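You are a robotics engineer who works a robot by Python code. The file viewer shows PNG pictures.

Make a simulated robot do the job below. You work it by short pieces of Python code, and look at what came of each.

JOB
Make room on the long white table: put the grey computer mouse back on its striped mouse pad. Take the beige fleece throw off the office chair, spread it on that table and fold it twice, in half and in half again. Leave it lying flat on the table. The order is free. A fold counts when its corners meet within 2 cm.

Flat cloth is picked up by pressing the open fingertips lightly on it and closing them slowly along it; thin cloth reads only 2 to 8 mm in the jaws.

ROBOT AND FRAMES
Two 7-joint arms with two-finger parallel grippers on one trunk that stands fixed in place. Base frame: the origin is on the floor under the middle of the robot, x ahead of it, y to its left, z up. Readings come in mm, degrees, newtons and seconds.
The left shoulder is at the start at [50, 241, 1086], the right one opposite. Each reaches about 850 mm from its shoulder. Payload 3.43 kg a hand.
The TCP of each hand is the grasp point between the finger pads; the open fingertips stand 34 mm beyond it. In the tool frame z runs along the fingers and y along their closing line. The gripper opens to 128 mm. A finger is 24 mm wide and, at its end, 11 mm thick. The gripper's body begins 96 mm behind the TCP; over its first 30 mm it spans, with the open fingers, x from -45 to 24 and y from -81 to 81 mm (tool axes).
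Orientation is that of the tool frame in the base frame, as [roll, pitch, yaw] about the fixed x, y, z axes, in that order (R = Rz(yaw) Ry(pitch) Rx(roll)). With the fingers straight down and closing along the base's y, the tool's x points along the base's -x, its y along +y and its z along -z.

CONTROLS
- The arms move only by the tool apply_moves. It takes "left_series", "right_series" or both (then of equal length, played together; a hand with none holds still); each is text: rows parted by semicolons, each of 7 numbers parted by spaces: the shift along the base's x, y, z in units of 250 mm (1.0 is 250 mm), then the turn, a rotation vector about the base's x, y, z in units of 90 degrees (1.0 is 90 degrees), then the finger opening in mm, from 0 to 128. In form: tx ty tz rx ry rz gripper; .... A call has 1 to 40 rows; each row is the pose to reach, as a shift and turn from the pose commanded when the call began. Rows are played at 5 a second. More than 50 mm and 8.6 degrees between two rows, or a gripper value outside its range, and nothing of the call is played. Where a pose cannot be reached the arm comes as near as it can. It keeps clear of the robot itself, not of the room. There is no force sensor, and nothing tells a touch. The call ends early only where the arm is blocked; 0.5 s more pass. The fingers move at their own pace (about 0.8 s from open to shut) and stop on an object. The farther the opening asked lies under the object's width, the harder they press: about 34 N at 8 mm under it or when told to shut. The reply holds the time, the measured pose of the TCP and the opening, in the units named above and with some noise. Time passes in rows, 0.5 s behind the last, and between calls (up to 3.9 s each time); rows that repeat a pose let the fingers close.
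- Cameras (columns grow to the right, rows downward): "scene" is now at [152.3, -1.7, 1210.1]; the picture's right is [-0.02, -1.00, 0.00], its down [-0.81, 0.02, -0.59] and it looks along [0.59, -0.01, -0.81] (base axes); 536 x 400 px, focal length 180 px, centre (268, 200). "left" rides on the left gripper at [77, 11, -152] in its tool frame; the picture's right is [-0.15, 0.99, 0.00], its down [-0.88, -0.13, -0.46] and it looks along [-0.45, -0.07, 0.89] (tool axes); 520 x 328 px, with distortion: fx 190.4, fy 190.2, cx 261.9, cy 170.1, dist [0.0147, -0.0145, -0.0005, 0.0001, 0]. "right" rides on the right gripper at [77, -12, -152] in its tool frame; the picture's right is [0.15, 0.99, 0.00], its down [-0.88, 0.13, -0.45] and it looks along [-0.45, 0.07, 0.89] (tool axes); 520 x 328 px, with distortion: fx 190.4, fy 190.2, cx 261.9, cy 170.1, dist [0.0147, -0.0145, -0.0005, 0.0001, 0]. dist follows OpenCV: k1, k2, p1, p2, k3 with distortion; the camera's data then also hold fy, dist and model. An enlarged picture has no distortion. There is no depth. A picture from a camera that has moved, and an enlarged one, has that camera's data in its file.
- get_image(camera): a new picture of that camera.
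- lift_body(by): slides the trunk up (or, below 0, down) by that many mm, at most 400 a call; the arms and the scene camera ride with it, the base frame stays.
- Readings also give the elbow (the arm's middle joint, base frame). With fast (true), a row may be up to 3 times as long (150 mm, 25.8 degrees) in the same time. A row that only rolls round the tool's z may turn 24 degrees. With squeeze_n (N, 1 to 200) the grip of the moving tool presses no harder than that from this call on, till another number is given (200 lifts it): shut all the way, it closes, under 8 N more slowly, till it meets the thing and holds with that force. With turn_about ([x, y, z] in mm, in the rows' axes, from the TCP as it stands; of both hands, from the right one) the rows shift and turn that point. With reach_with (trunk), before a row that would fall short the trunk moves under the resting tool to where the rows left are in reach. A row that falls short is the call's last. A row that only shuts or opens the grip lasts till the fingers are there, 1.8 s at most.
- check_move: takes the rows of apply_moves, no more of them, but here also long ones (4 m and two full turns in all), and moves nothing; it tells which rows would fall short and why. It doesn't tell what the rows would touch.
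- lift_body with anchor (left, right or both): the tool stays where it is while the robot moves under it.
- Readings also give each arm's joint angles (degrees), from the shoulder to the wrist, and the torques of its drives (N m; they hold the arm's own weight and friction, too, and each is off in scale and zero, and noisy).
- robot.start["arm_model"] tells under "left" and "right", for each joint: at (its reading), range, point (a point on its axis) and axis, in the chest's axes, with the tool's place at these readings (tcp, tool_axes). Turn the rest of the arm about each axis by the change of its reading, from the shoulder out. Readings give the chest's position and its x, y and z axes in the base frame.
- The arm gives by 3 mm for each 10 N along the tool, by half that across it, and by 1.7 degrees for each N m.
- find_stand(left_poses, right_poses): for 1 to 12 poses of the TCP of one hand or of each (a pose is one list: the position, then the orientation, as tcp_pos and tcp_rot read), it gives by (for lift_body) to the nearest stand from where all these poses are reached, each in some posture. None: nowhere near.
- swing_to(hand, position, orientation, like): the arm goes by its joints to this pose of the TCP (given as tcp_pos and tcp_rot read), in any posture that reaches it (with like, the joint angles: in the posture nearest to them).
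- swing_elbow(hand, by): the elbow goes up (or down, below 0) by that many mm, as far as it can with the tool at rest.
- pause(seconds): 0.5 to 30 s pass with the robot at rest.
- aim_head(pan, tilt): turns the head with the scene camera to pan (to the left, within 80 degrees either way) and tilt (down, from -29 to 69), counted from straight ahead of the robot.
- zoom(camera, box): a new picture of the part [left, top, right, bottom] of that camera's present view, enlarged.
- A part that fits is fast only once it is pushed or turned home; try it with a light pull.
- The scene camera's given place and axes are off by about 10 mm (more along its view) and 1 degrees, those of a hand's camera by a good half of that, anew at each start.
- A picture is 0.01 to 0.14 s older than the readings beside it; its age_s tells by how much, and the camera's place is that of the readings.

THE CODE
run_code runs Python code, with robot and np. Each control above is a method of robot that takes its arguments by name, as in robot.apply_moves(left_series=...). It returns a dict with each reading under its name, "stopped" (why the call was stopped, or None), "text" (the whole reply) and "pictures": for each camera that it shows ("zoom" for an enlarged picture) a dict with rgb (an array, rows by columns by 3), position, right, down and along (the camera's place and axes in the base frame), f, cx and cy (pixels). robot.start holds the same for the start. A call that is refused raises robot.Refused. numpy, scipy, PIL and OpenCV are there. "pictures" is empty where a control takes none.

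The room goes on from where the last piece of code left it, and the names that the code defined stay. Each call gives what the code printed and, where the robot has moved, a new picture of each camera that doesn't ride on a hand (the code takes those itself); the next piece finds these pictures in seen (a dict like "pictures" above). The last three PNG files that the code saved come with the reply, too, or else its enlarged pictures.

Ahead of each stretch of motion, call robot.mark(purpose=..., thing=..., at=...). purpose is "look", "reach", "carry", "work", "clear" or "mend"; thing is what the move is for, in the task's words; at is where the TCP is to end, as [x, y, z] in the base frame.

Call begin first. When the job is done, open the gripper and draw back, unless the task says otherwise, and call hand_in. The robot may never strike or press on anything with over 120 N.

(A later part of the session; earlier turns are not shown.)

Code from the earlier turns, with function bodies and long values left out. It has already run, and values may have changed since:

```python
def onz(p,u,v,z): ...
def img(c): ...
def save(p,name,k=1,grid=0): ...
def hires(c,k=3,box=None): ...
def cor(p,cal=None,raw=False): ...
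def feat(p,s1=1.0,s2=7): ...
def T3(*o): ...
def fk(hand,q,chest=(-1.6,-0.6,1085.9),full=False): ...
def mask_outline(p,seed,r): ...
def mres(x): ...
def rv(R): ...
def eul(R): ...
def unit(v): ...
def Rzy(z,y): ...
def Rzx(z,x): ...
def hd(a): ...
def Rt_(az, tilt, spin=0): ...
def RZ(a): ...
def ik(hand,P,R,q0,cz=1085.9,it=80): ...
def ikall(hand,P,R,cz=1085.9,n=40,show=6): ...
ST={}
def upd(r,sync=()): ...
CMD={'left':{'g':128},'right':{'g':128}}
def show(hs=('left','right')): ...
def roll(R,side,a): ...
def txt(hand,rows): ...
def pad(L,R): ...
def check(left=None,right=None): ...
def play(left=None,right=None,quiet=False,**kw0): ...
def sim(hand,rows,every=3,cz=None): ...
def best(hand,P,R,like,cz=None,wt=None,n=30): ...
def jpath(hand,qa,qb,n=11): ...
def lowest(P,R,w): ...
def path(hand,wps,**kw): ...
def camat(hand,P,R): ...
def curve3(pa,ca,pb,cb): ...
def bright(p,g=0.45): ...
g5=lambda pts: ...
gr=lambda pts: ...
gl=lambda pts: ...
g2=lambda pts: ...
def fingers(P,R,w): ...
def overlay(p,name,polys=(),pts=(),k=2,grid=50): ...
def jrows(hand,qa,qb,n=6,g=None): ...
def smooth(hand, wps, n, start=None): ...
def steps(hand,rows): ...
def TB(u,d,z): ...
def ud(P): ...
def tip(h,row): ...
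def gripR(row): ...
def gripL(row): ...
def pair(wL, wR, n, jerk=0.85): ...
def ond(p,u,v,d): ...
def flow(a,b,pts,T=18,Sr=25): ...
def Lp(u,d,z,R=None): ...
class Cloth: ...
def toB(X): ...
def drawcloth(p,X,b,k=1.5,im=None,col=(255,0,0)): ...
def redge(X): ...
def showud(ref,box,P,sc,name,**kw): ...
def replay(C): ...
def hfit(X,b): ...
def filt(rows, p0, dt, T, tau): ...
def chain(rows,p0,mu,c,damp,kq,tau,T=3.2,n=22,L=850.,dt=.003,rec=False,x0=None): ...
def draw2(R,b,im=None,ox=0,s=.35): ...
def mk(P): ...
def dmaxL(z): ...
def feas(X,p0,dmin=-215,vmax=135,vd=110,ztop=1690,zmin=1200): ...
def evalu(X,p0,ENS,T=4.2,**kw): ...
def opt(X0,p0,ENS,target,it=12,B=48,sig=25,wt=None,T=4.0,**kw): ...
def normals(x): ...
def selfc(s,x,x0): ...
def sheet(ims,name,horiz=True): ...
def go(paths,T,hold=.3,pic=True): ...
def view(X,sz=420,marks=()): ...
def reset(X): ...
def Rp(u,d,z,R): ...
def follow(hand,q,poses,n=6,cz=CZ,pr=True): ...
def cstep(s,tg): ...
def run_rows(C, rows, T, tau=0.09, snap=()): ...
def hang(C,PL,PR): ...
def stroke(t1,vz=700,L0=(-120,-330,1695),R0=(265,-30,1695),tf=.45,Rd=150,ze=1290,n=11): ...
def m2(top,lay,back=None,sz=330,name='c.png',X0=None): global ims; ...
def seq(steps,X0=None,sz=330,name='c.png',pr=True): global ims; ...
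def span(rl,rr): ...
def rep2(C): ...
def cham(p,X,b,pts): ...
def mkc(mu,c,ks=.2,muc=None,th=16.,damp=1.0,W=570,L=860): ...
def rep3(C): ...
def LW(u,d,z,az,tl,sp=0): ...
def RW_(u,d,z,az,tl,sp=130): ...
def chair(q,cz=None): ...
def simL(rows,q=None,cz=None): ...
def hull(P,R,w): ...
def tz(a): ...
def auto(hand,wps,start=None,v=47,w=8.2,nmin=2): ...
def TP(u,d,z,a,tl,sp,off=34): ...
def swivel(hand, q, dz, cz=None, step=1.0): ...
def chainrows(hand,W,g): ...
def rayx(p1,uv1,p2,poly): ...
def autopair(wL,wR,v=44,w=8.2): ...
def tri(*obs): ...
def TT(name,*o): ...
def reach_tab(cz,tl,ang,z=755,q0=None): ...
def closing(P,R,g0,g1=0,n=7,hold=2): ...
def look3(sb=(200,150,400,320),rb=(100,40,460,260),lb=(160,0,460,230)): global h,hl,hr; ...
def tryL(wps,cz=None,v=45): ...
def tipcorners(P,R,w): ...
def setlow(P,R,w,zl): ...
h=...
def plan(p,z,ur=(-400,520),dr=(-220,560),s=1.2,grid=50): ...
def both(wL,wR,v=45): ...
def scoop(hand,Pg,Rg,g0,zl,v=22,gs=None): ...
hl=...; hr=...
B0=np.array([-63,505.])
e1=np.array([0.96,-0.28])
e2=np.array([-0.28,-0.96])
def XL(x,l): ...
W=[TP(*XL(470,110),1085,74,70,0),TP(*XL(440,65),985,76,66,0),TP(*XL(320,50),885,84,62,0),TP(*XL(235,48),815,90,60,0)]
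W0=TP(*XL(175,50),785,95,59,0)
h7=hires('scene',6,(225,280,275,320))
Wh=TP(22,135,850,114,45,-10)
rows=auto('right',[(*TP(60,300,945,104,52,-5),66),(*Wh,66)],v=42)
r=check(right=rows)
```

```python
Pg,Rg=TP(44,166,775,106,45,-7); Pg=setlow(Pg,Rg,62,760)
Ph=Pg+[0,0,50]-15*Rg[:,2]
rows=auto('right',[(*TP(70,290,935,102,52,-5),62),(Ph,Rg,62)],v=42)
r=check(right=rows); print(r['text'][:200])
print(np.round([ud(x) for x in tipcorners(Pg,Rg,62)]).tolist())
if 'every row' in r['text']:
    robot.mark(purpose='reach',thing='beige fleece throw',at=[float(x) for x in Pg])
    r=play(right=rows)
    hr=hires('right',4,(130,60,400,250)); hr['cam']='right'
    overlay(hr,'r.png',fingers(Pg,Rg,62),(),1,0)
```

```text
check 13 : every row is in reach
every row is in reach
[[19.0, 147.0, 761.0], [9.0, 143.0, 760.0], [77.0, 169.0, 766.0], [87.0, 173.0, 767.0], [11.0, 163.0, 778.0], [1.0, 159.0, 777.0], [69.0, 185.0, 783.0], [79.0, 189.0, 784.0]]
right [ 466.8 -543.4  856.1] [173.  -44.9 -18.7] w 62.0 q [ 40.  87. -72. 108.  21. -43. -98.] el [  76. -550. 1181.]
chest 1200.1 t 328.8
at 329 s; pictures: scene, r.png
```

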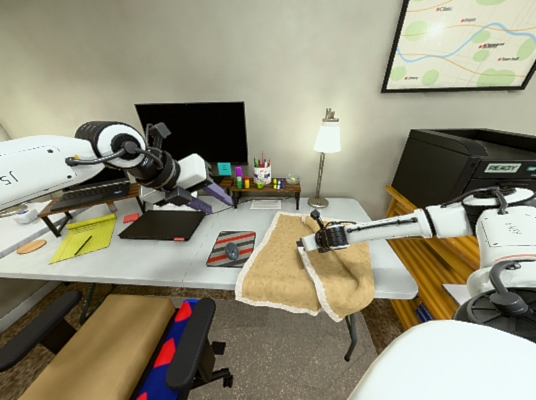

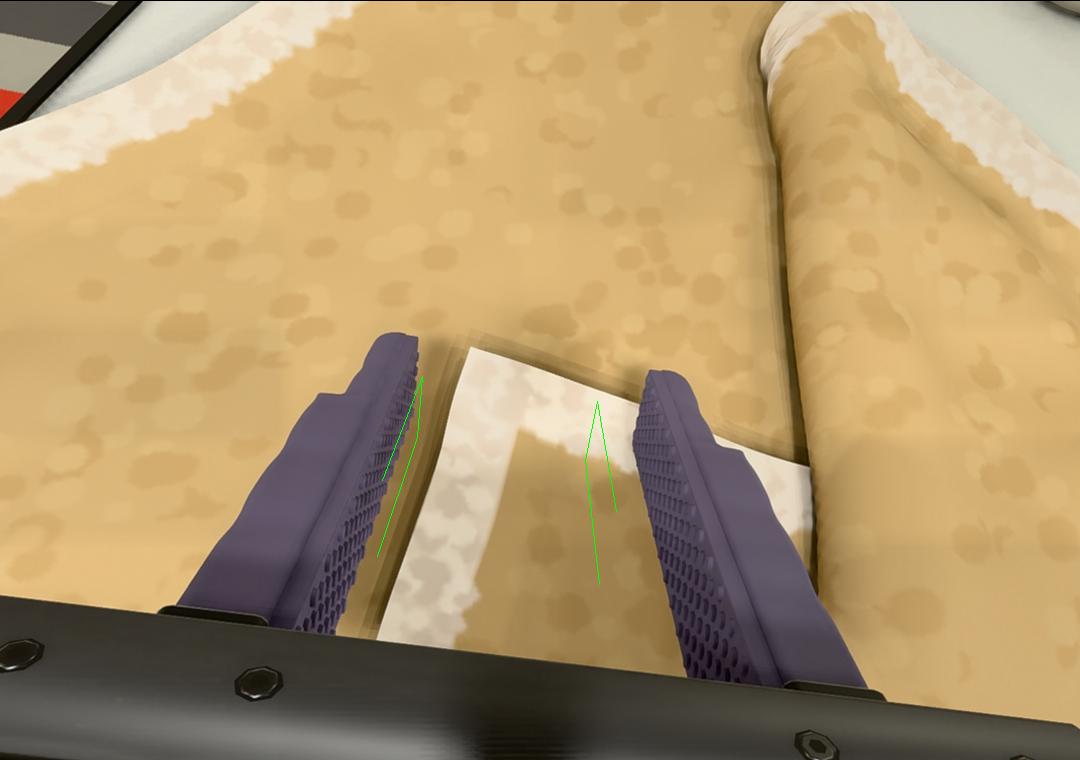

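```python
def pinned(P,R,g0,side=+1,gend=14,step=9):
    rows=[]
    for g in list(np.arange(g0-step,gend,-step))+[gend,0,0]:
        rows.append((P+side*R[:,1]*(g0-max(g,gend))/2,R,float(g)))
    return rows
rows=auto('right',[(Pg,Rg,62)],v=22,nmin=3)+[(Pg,Rg,62.)]+pinned(Pg,Rg,62)
r=check(right=rows); print(r['text'][:200])
if 'every row' in r['text']:
    r=play(right=rows)
    hr=hires('right',4,(130,60,400,250)); hr['cam']='right'; save(hr,'r.png',1,False)
    h=hires('scene',6,(260,210,360,290)); h['cam']='scene'; save(h,'s.png',2,False)
```

```text
check 15 : every row is in reach
every row is in reach
right [ 467.3 -571.6  798.3] [173.2 -44.9 -18.7] w 14.3 q [ 34.  82. -74.  96.  13. -35. -92.] el [  89. -543. 1152.]
chest 1200.1 t 332.9
at 333 s; pictures: scene, r.png, s.png
```

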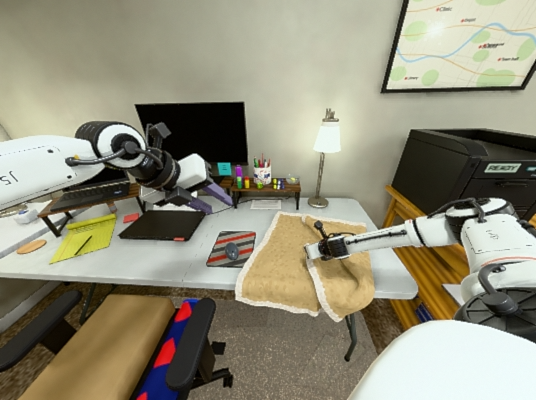

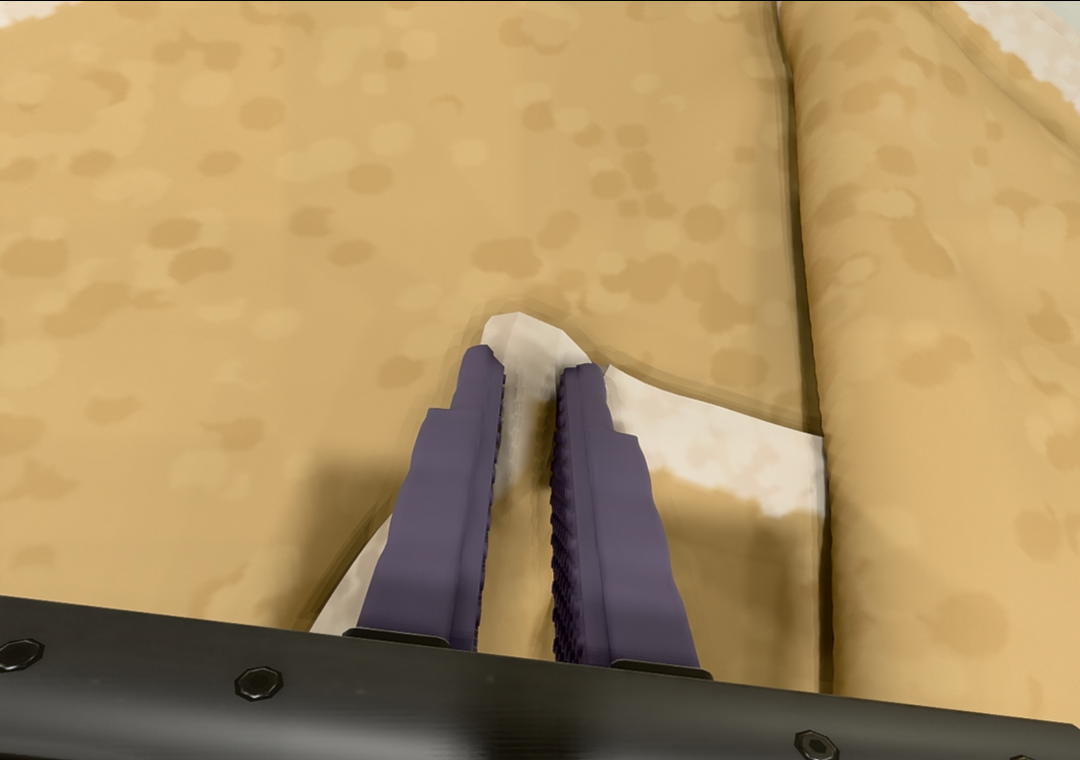

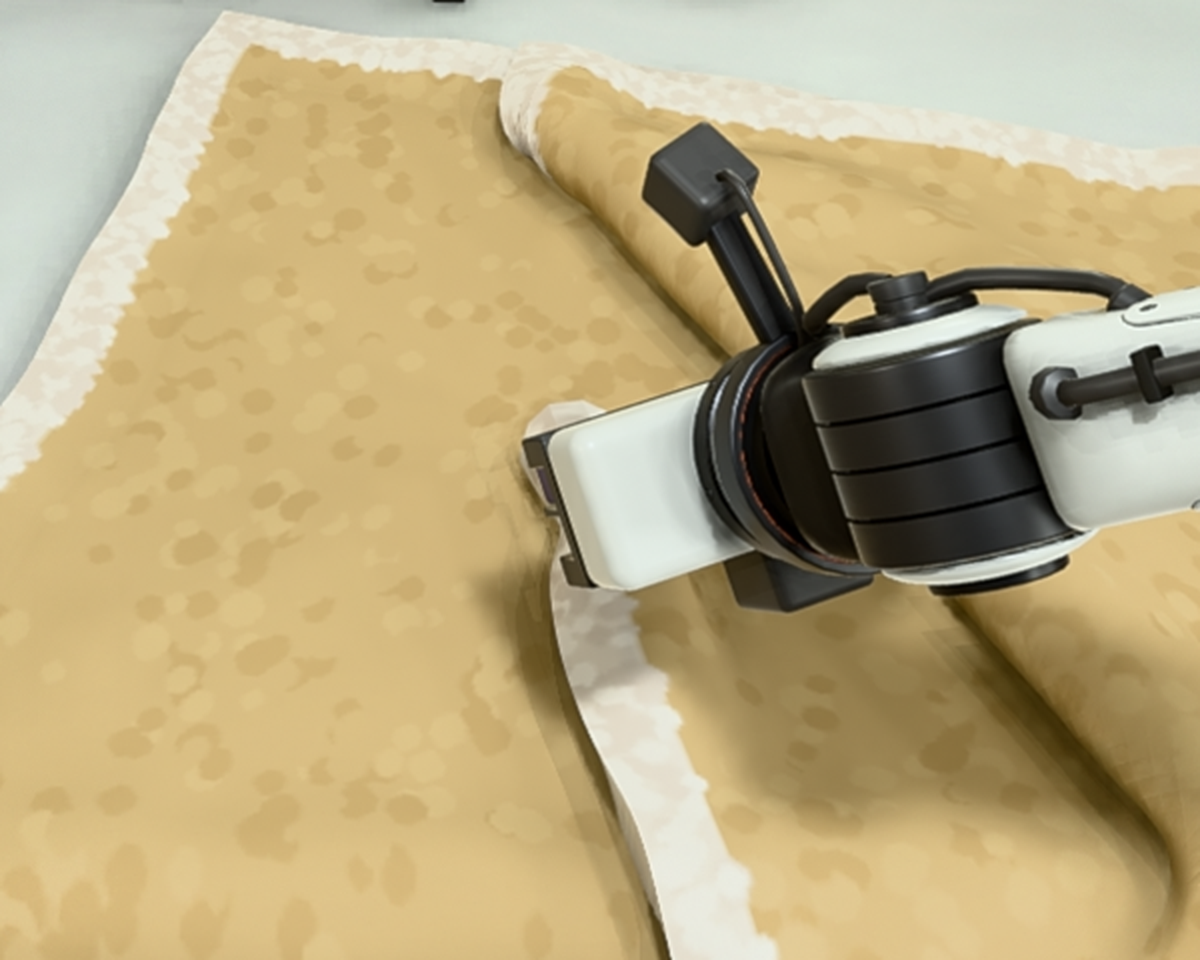

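```python
W=[TP(50,150,840,110,46,-8),TP(-60,55,905,132,48,-12),TP(-165,-15,870,155,50,-15),TP(-200,-28,815,163,50,-15)]
rows=auto('right',[(*w,0) for w in W],v=32)
r=check(right=rows); print(r['text'][:200]); sim('right',rows,every=4,cz=ST['cz'])
if 'every row' in r['text']:
    robot.mark(purpose='work',thing='beige fleece throw',at=[float(x) for x in TP(-210,-26,770,165,50,-15)[0]])
    r=play(right=rows)
    look3(sb=(210,190,430,360),rb=(100,40,460,280),lb=(160,20,460,280))
```

```text
check 25 : every row is in reach
every row is in reach
0 [ 467. -570.  801.] [ 35.  82. -74.  97.  15. -36. -93.] 0.0 0.0 [  90. -546. 1152.]
4 [ 464. -562.  828.] [ 37.  86. -73. 102.  17. -37. -96.] 0.0 0.0 [  79. -549. 1169.]
8 [ 461. -515.  888.] [  39.   93.  -71.  114.   22.  -38. -106.] 0.0 0.0 [  56. -552. 1201.]
12 [ 469. -402.  928.] [  42.   91.  -67.  126.   27.  -40. -122.] 0.0 0.0 [  62. -552. 1197.]
16 [ 489. -306.  900.] [  42.   80.  -69.  123.   27.  -33. -140.] 0.0 0.0 [ 102. -544. 1151.]
20 [ 506. -270.  855.] [  42.   72.  -73.  113.   30.  -25. -151.] 0.0 0.0 [ 131. -530. 1118.]
24 [ 511. -263.  837.] [  42.   69.  -75.  110.   31.  -22. -155.] 0.0 0.0 [ 139. -524. 1109.]
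right [ 510.1 -264.7  836.4] [163.1 -47.7  50.6] w 12.5 q [  44.   70.  -77.  110.   30.  -21. -153.] el [ 141. -525. 1114.]
chest 1201.2 t 338.4
at 339 s; pictures: scene, r.png, s.png, l.png
```

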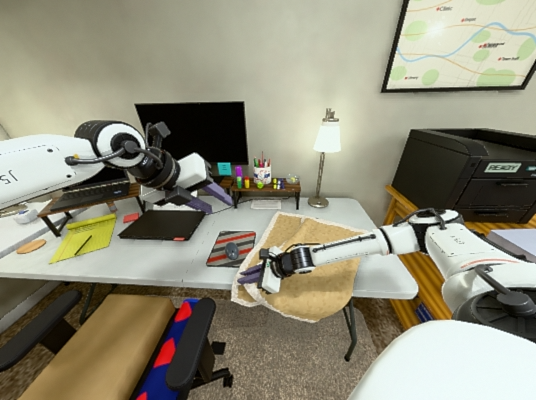

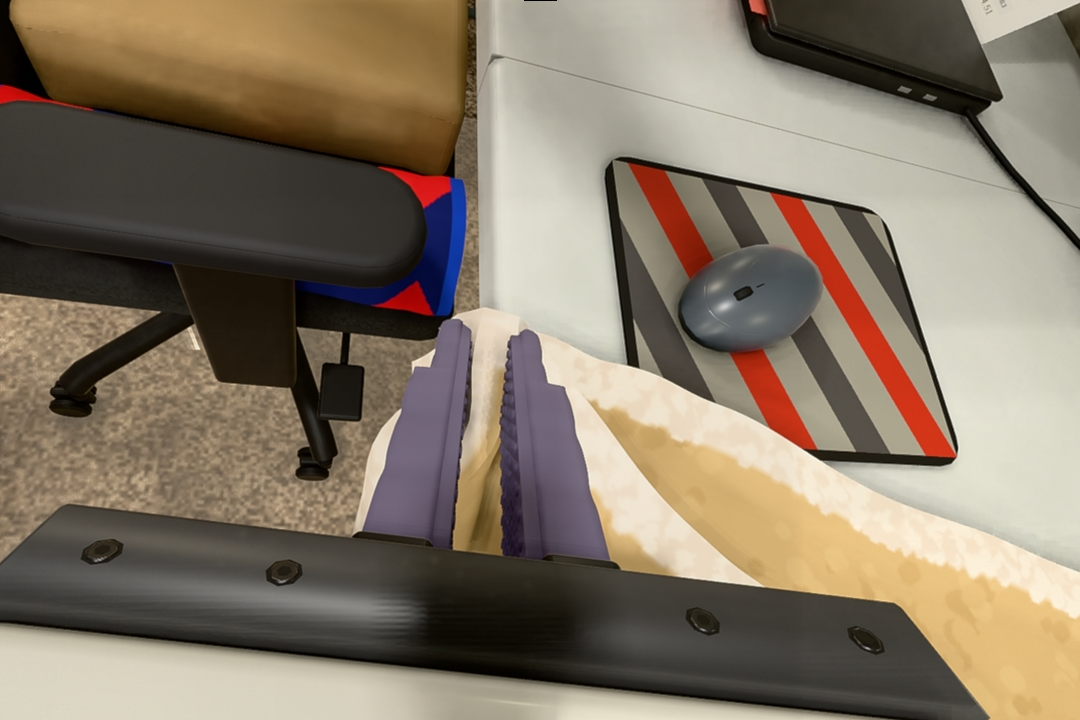

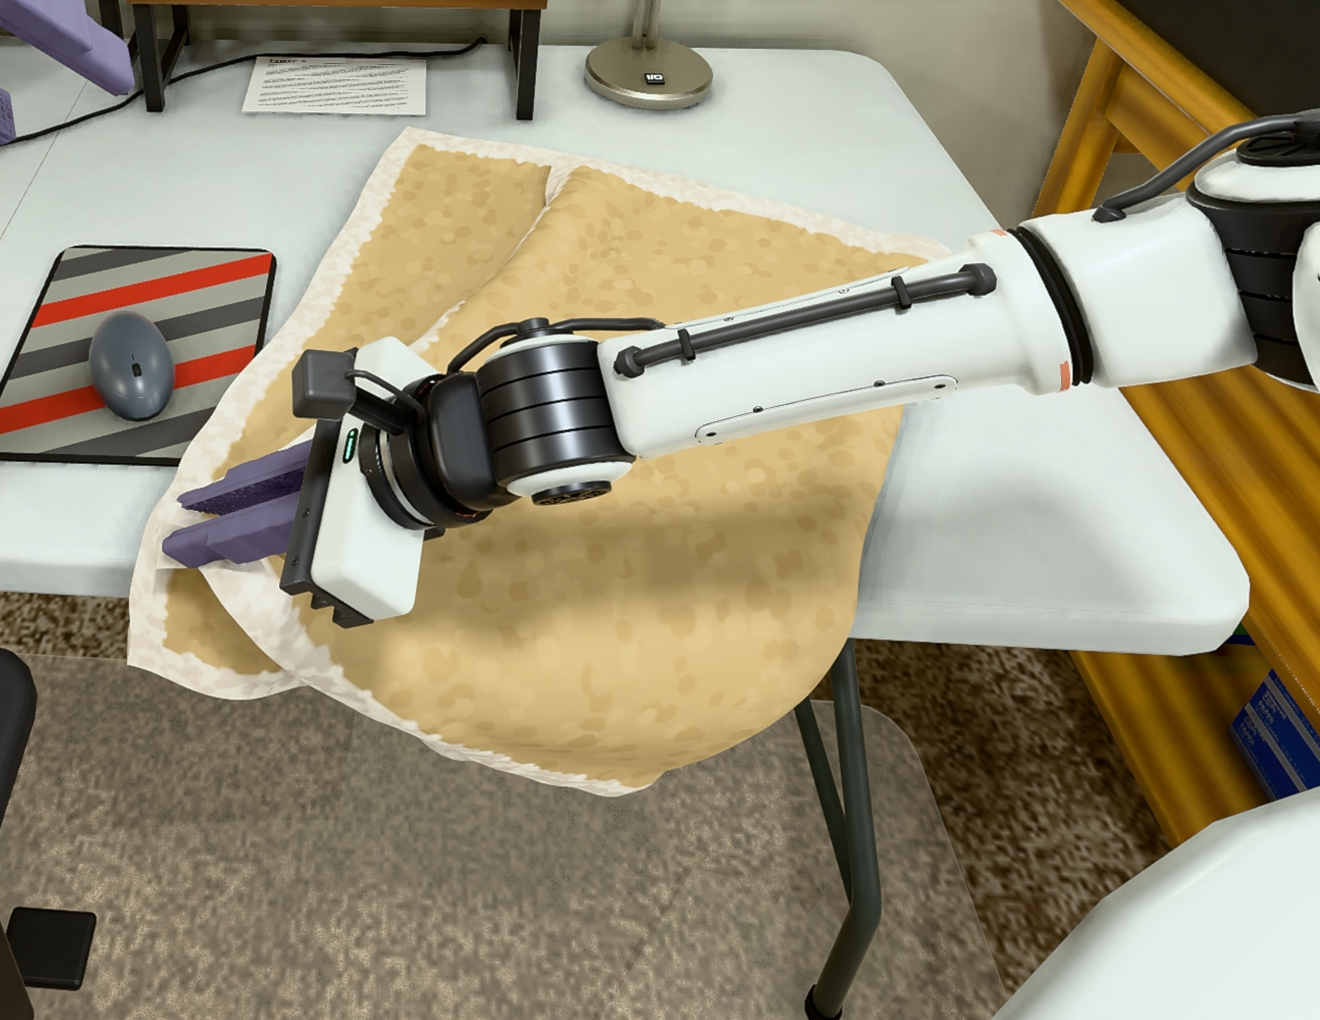

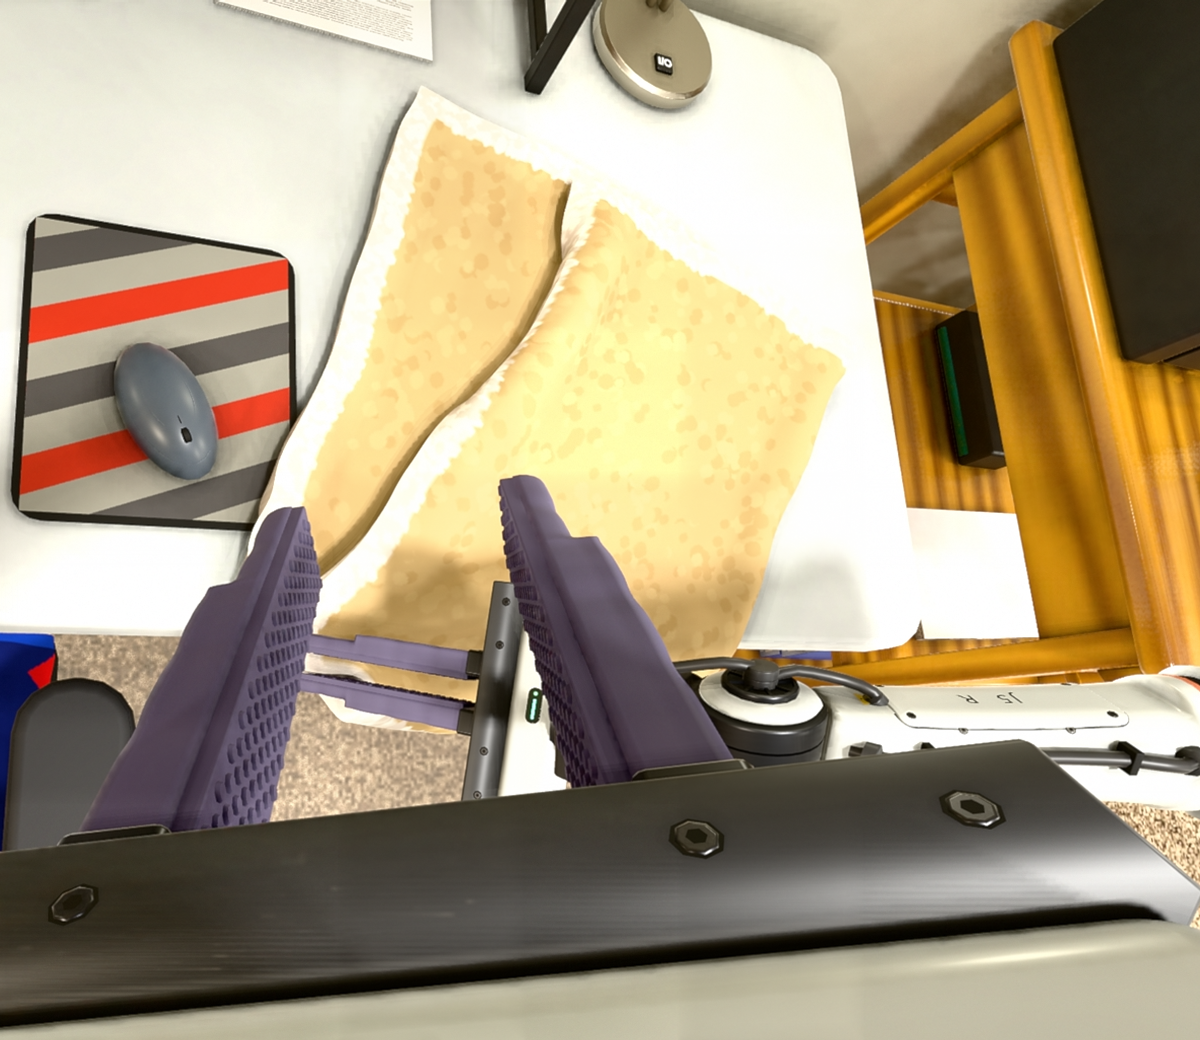

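```python
TT('C',(h,129,663),(hr,412,365))
TT('B',(h,406,127),(hl,421,87))
TT('A',(h,556,159),(hl,574,178))
TT('Ffar',(h,950,245),(hl,846,358))
for z in (600,640,680): print(z,np.round(ud(onz(cor(h),620,796,z))),np.round(ud(onz(cor(h),660,778,z))))
plan(h,765).save('ps.png'); plan(hl,765).save('pl.png')
h7=hires('scene',6,(225,260,345,330)); h7['cam']='scene'; save(h7,'s.png',2,False)
```

```text
C [-244.  -35.  691.] [1.8 1.8]
B [-79. 495. 761.] [0.5 0.5]
A [ 66. 429. 770.] [0.2 0.2]
Ffar [372. 296. 776.] [7.4 7.4]
600 [ 73. -50. 600.] [100. -37. 600.]
640 [ 66. -70. 640.] [ 92. -58. 640.]
680 [ 58. -90. 680.] [ 83. -79. 680.]
at 339 s; pictures: ps.png, pl.png, s.png
```

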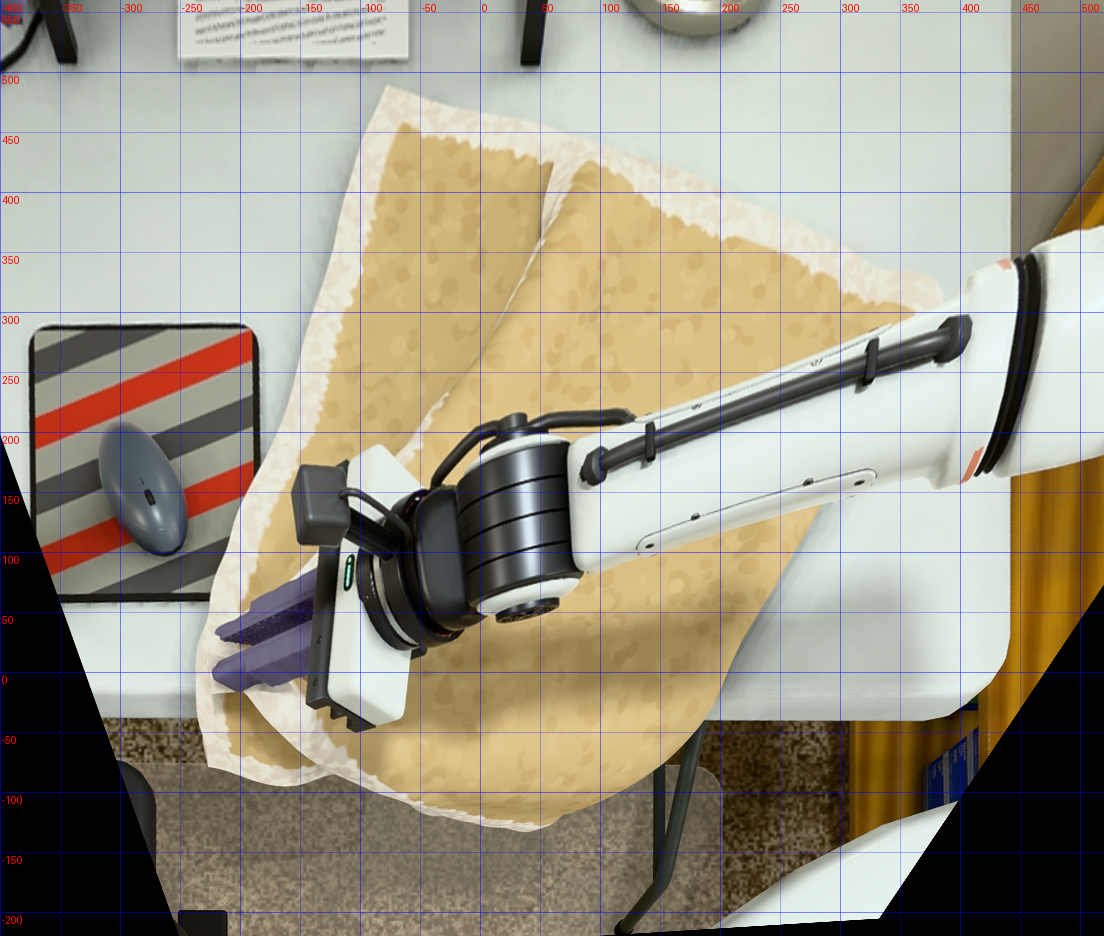

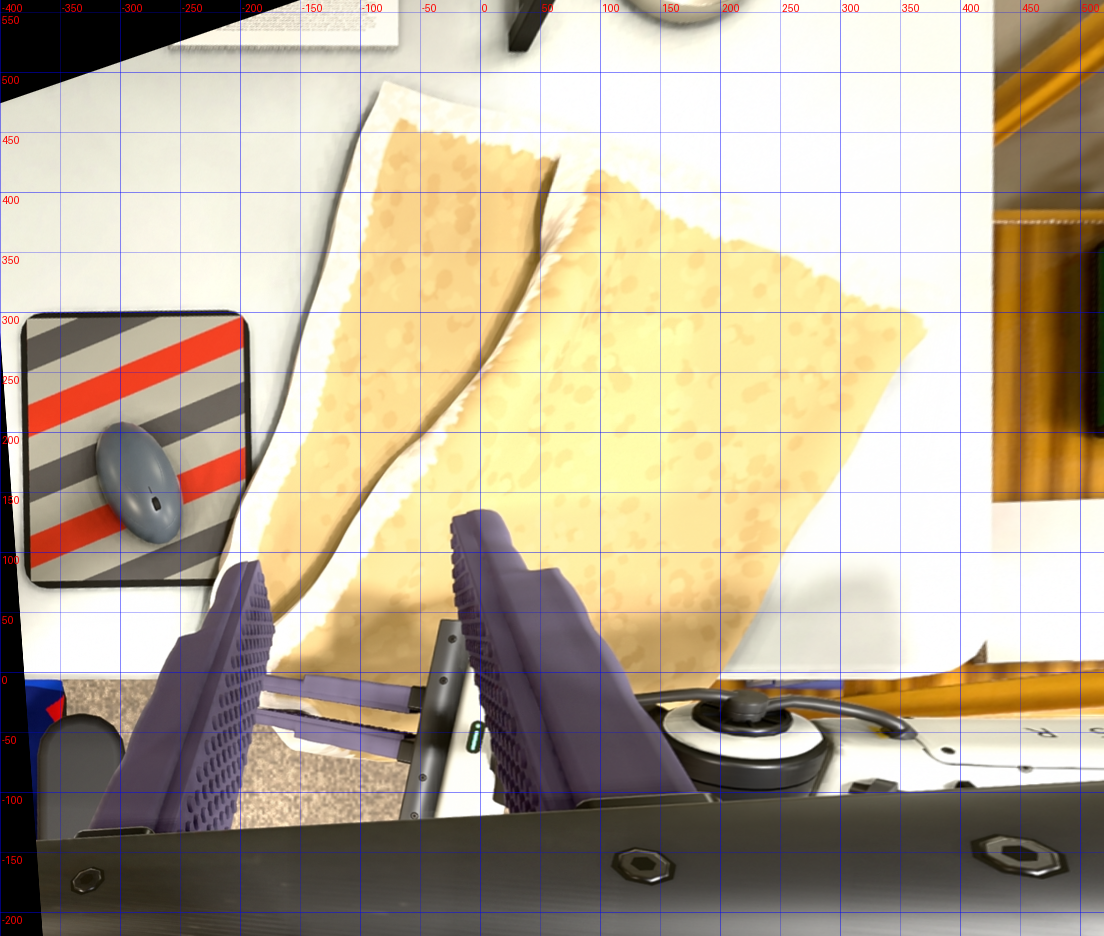

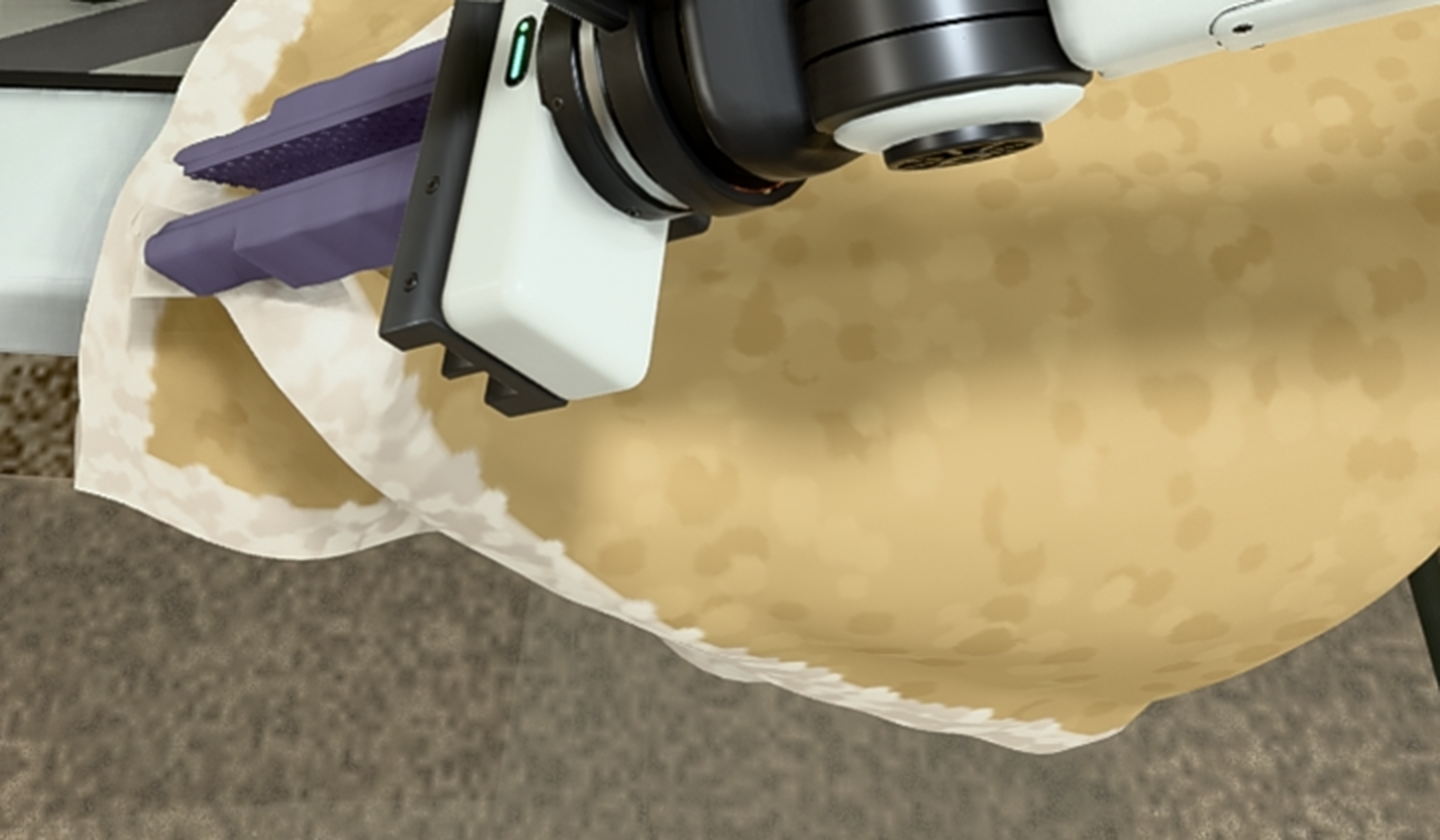

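```python
W=[TP(-225,-36,782,165,50,-22),TP(-235,-38,760,166,50,-30)]
print(np.round(hull(*W[-1],50)[:8]).tolist())
rows=auto('right',[(*w,0) for w in W],v=18)
r=check(right=rows); print(r['text'][:200]); sim('right',rows,every=4,cz=ST['cz'])
if 'every row' in r['text']:
    r=play(right=rows)
    hr=hires('right',4,(150,80,420,250)); hr['cam']='right'; save(hr,'r.png',1,False)
    h=hires('scene',6,(215,250,385,345)); h['cam']='scene'; save(h,'s.png',1,False)
    hl=hires('left',6,(190,110,340,230)); hl['cam']='left'; save(hl,'l.png',1,False)
```

```text
[[-223.0, -67.0, 738.0], [-231.0, -1.0, 766.0], [-239.0, -75.0, 754.0], [-247.0, -9.0, 782.0], [-100.0, -121.0, 783.0], [-53.0, -133.0, 824.0], [-117.0, 28.0, 845.0], [-69.0, 16.0, 886.0]]
check 8 : every row is in reach
every row is in reach
0 [ 512. -262.  835.] [  44.   69.  -77.  109.   30.  -22. -154.] 0.0 0.0 [ 142. -523. 1109.]
4 [ 527. -236.  793.] [  44.   61.  -81.  100.   25.  -19. -162.] 0.0 0.0 [ 169. -502. 1082.]
7 [ 529. -233.  782.] [  45.   59.  -83.   98.   24.  -17. -165.] 0.0 0.0 [ 175. -498. 1078.]
right [ 528.2 -232.3  781.1] [149.6 -41.7  72.9] w 12.2 q [  52.   60.  -91.   98.   16.  -15. -154.] el [ 189. -502. 1093.]
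chest 1201.1 t 340.7
at 341 s; pictures: scene, r.png, s.png, l.png
```

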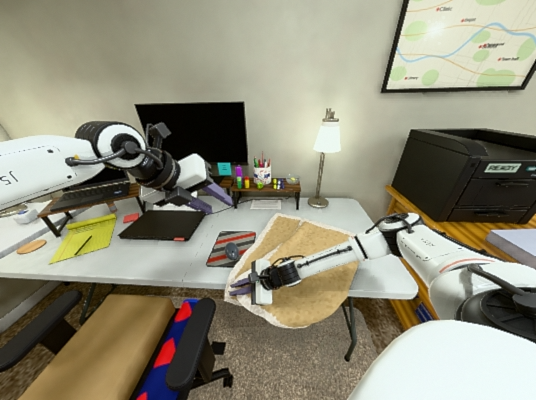

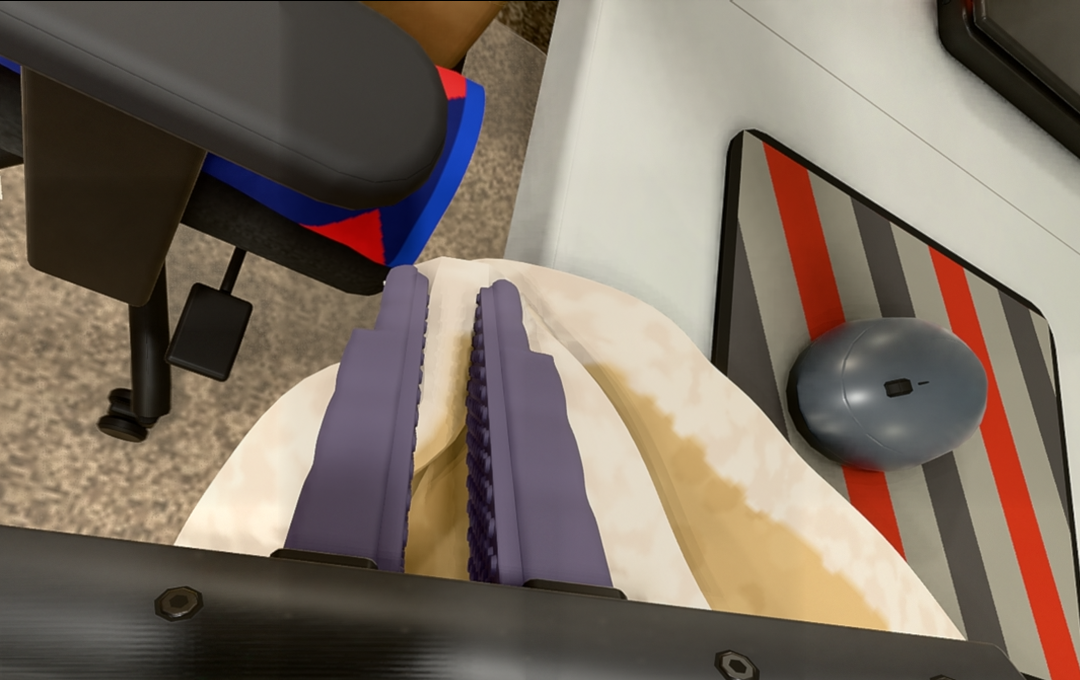

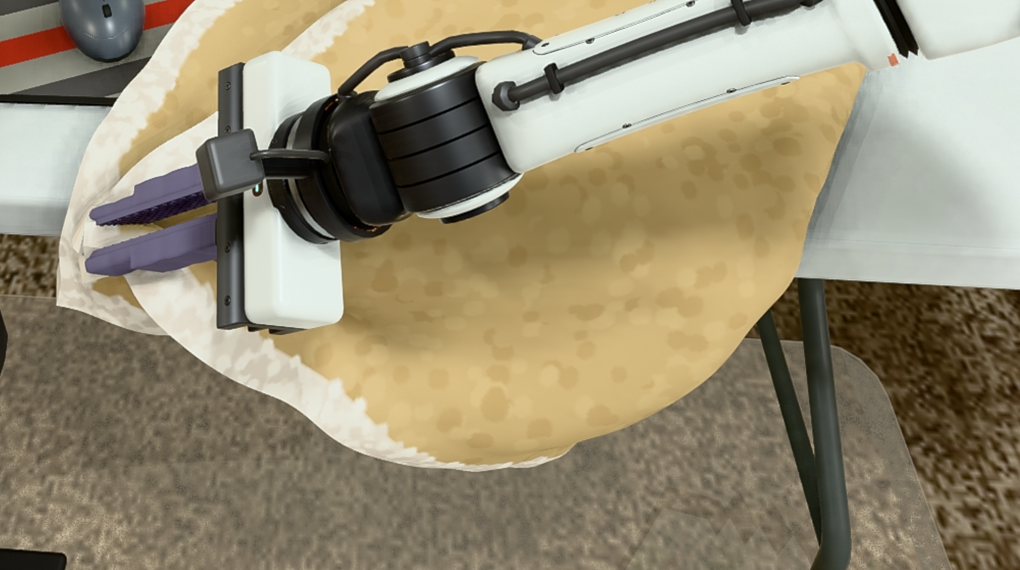

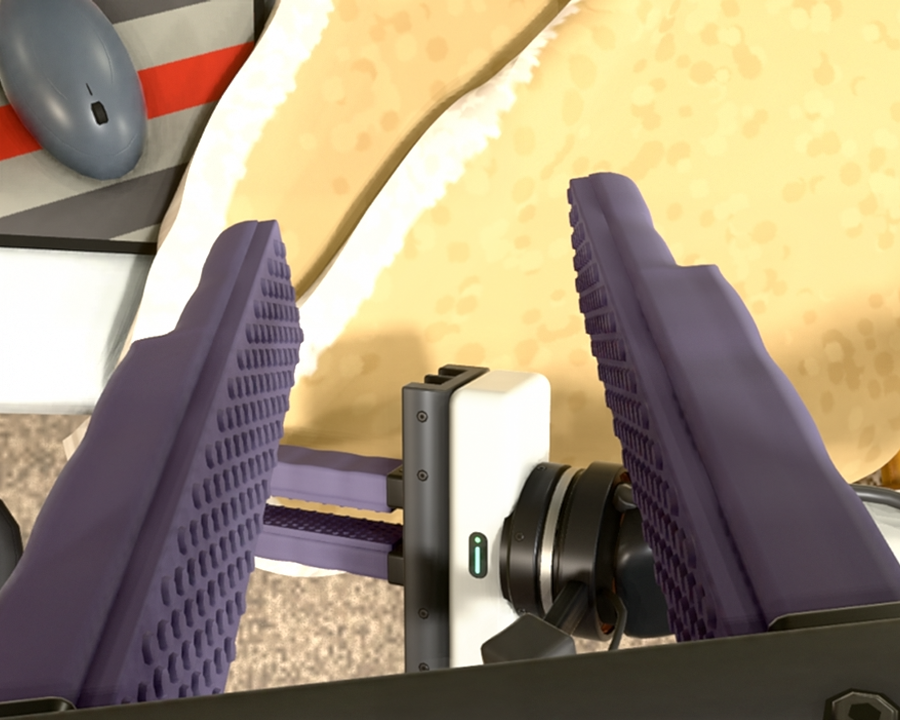

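```python
P0,R0=CMD['right']['P'],CMD['right']['R']
rows=[(P0-R0[:,1]*9,R0,30.),(P0-R0[:,1]*18,R0,48.)]
W1=TP(-205,-50,840,160,50,-22); W2=TP(-80,130,930,125,52,-10); W3=TP(40,300,975,100,55,-7)
robot.mark(purpose='clear',thing='beige fleece throw',at=[float(x) for x in W1[0]])
r=play(right=rows)
rows=auto('right',[(*W1,50),(*W2,60),(*W3,62)],v=42)
r=check(right=rows); print(r['text'][:200]); sim('right',rows,every=4,cz=ST['cz'])
if 'every row' in r['text']:
    robot.mark(purpose='reach',thing='beige fleece throw',at=[float(x) for x in W3[0]])
    r=play(right=rows)
    look3(sb=(205,190,425,360),rb=(100,100,460,300),lb=(160,20,460,280))
```

```text
right [ 515.4 -223.4  774.8] [149.2 -41.7  73.2] w 48.0 q [  47.   59.  -88.  100.   11.  -18. -152.] el [ 178. -499. 1080.]
chest 1201.1 t 342.0
check 25 : every row is in reach
every row is in reach
0 [ 515. -222.  779.] [  47.   59.  -88.  101.   12.  -19. -151.] 0.1 0.0 [ 177. -499. 1083.]
4 [ 507. -227.  813.] [  49.   64.  -87.  109.   15.  -24. -149.] 0.0 0.0 [ 166. -511. 1100.]
8 [ 500. -265.  885.] [  51.   73.  -81.  121.   19.  -36. -137.] 0.0 0.0 [ 136. -532. 1134.]
12 [ 526. -398.  938.] [  53.   82.  -74.  118.   26.  -42. -123.] 0.0 0.0 [ 100. -547. 1170.]
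16 [ 552. -534.  975.] [  57.   84.  -70.  105.   33.  -46. -120.] 0.0 0.0 [  95. -548. 1179.]
20 [ 568. -613.  991.] [  60.   81.  -69.   92.   36.  -47. -122.] 0.0 0.0 [ 110. -545. 1173.]
24 [ 573. -637.  995.] [  60.   79.  -68.   87.   37.  -47. -122.] 0.0 0.0 [ 117. -543. 1171.]
right [ 572.6 -637.3  993.9] [169.9 -54.4 -22.5] w 62.2 q [  58.   80.  -66.   88.   37.  -47. -123.] el [ 114. -540. 1168.]
chest 1201.1 t 347.7
at 348 s; pictures: scene, r.png, s.png, l.png
```

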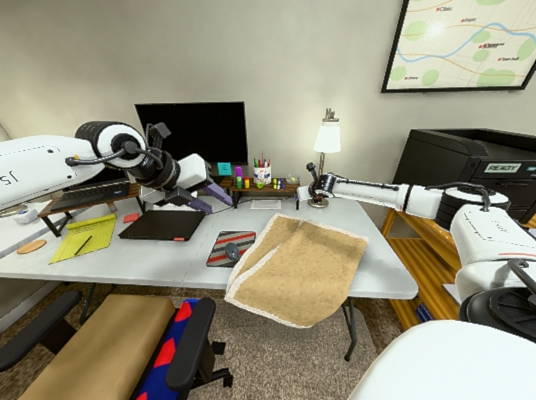

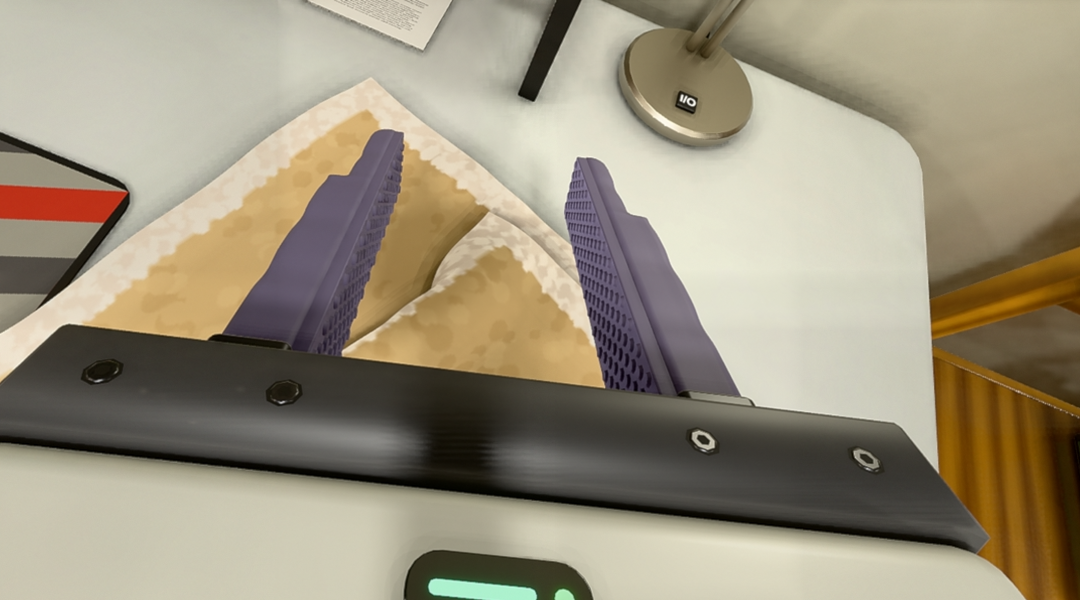

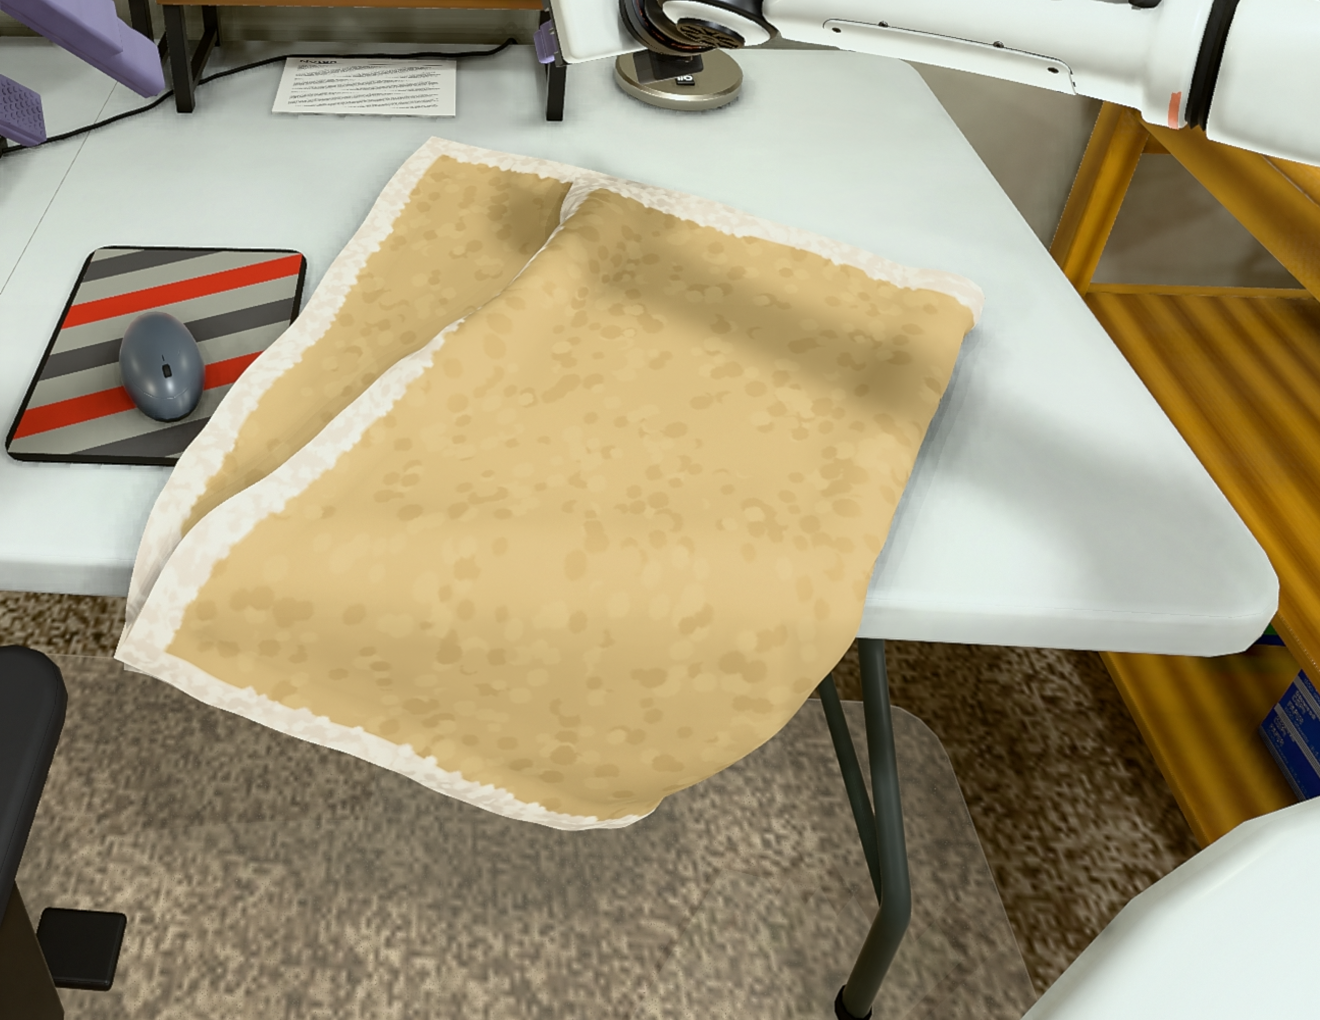

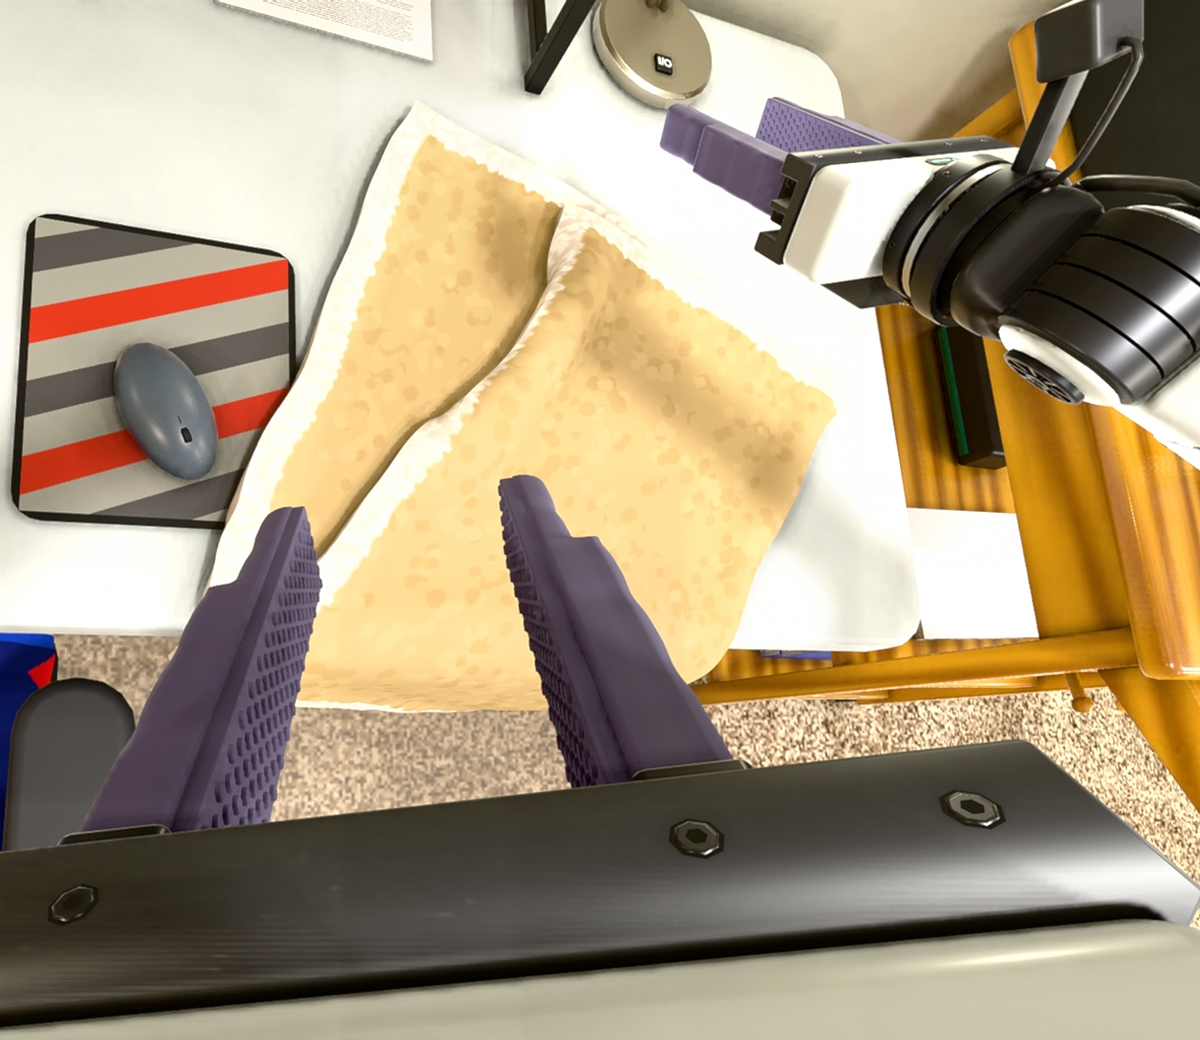

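```python
TT('B',(h,432,137),(hl,416,100),(hr,372,77))
TT('A',(h,576,178),(hl,564,204),(hr,490,211))
print('crease S',[np.round(ud(onz(cor(h),u,v,758)))[:2] for u,v in [(983,300),(950,375),(920,445),(895,510),(870,575)]])
print('crease L',[np.round(ud(onz(cor(hl),u,v,762)))[:2] for u,v in [(836,410),(808,470),(775,530),(750,590),(733,640)]])
h2=hires('scene',6,(205,190,425,360)); print('diff',np.abs(h2['rgb'].astype(int)-h['rgb']).mean())
plan(h,765).save('ps.png')
h7=hires('scene',6,(215,275,255,310)); h7['cam']='scene'; save(h7,'s.png',3,False)
```

```text
B [-83. 483. 757.] [0.5 0.7 0.3]
A [ 54. 399. 770.] [0.1 0.1 0.1]
crease S [array([368., 260.]), array([311., 176.]), array([265., 109.]), array([230.,  54.]), array([198.,   6.])]
crease L [array([355., 239.]), array([308., 171.]), array([259., 107.]), array([222.,  48.]), array([197.,   2.])]
diff 0.6889468211527036
at 348 s; pictures: ps.png, s.png
```

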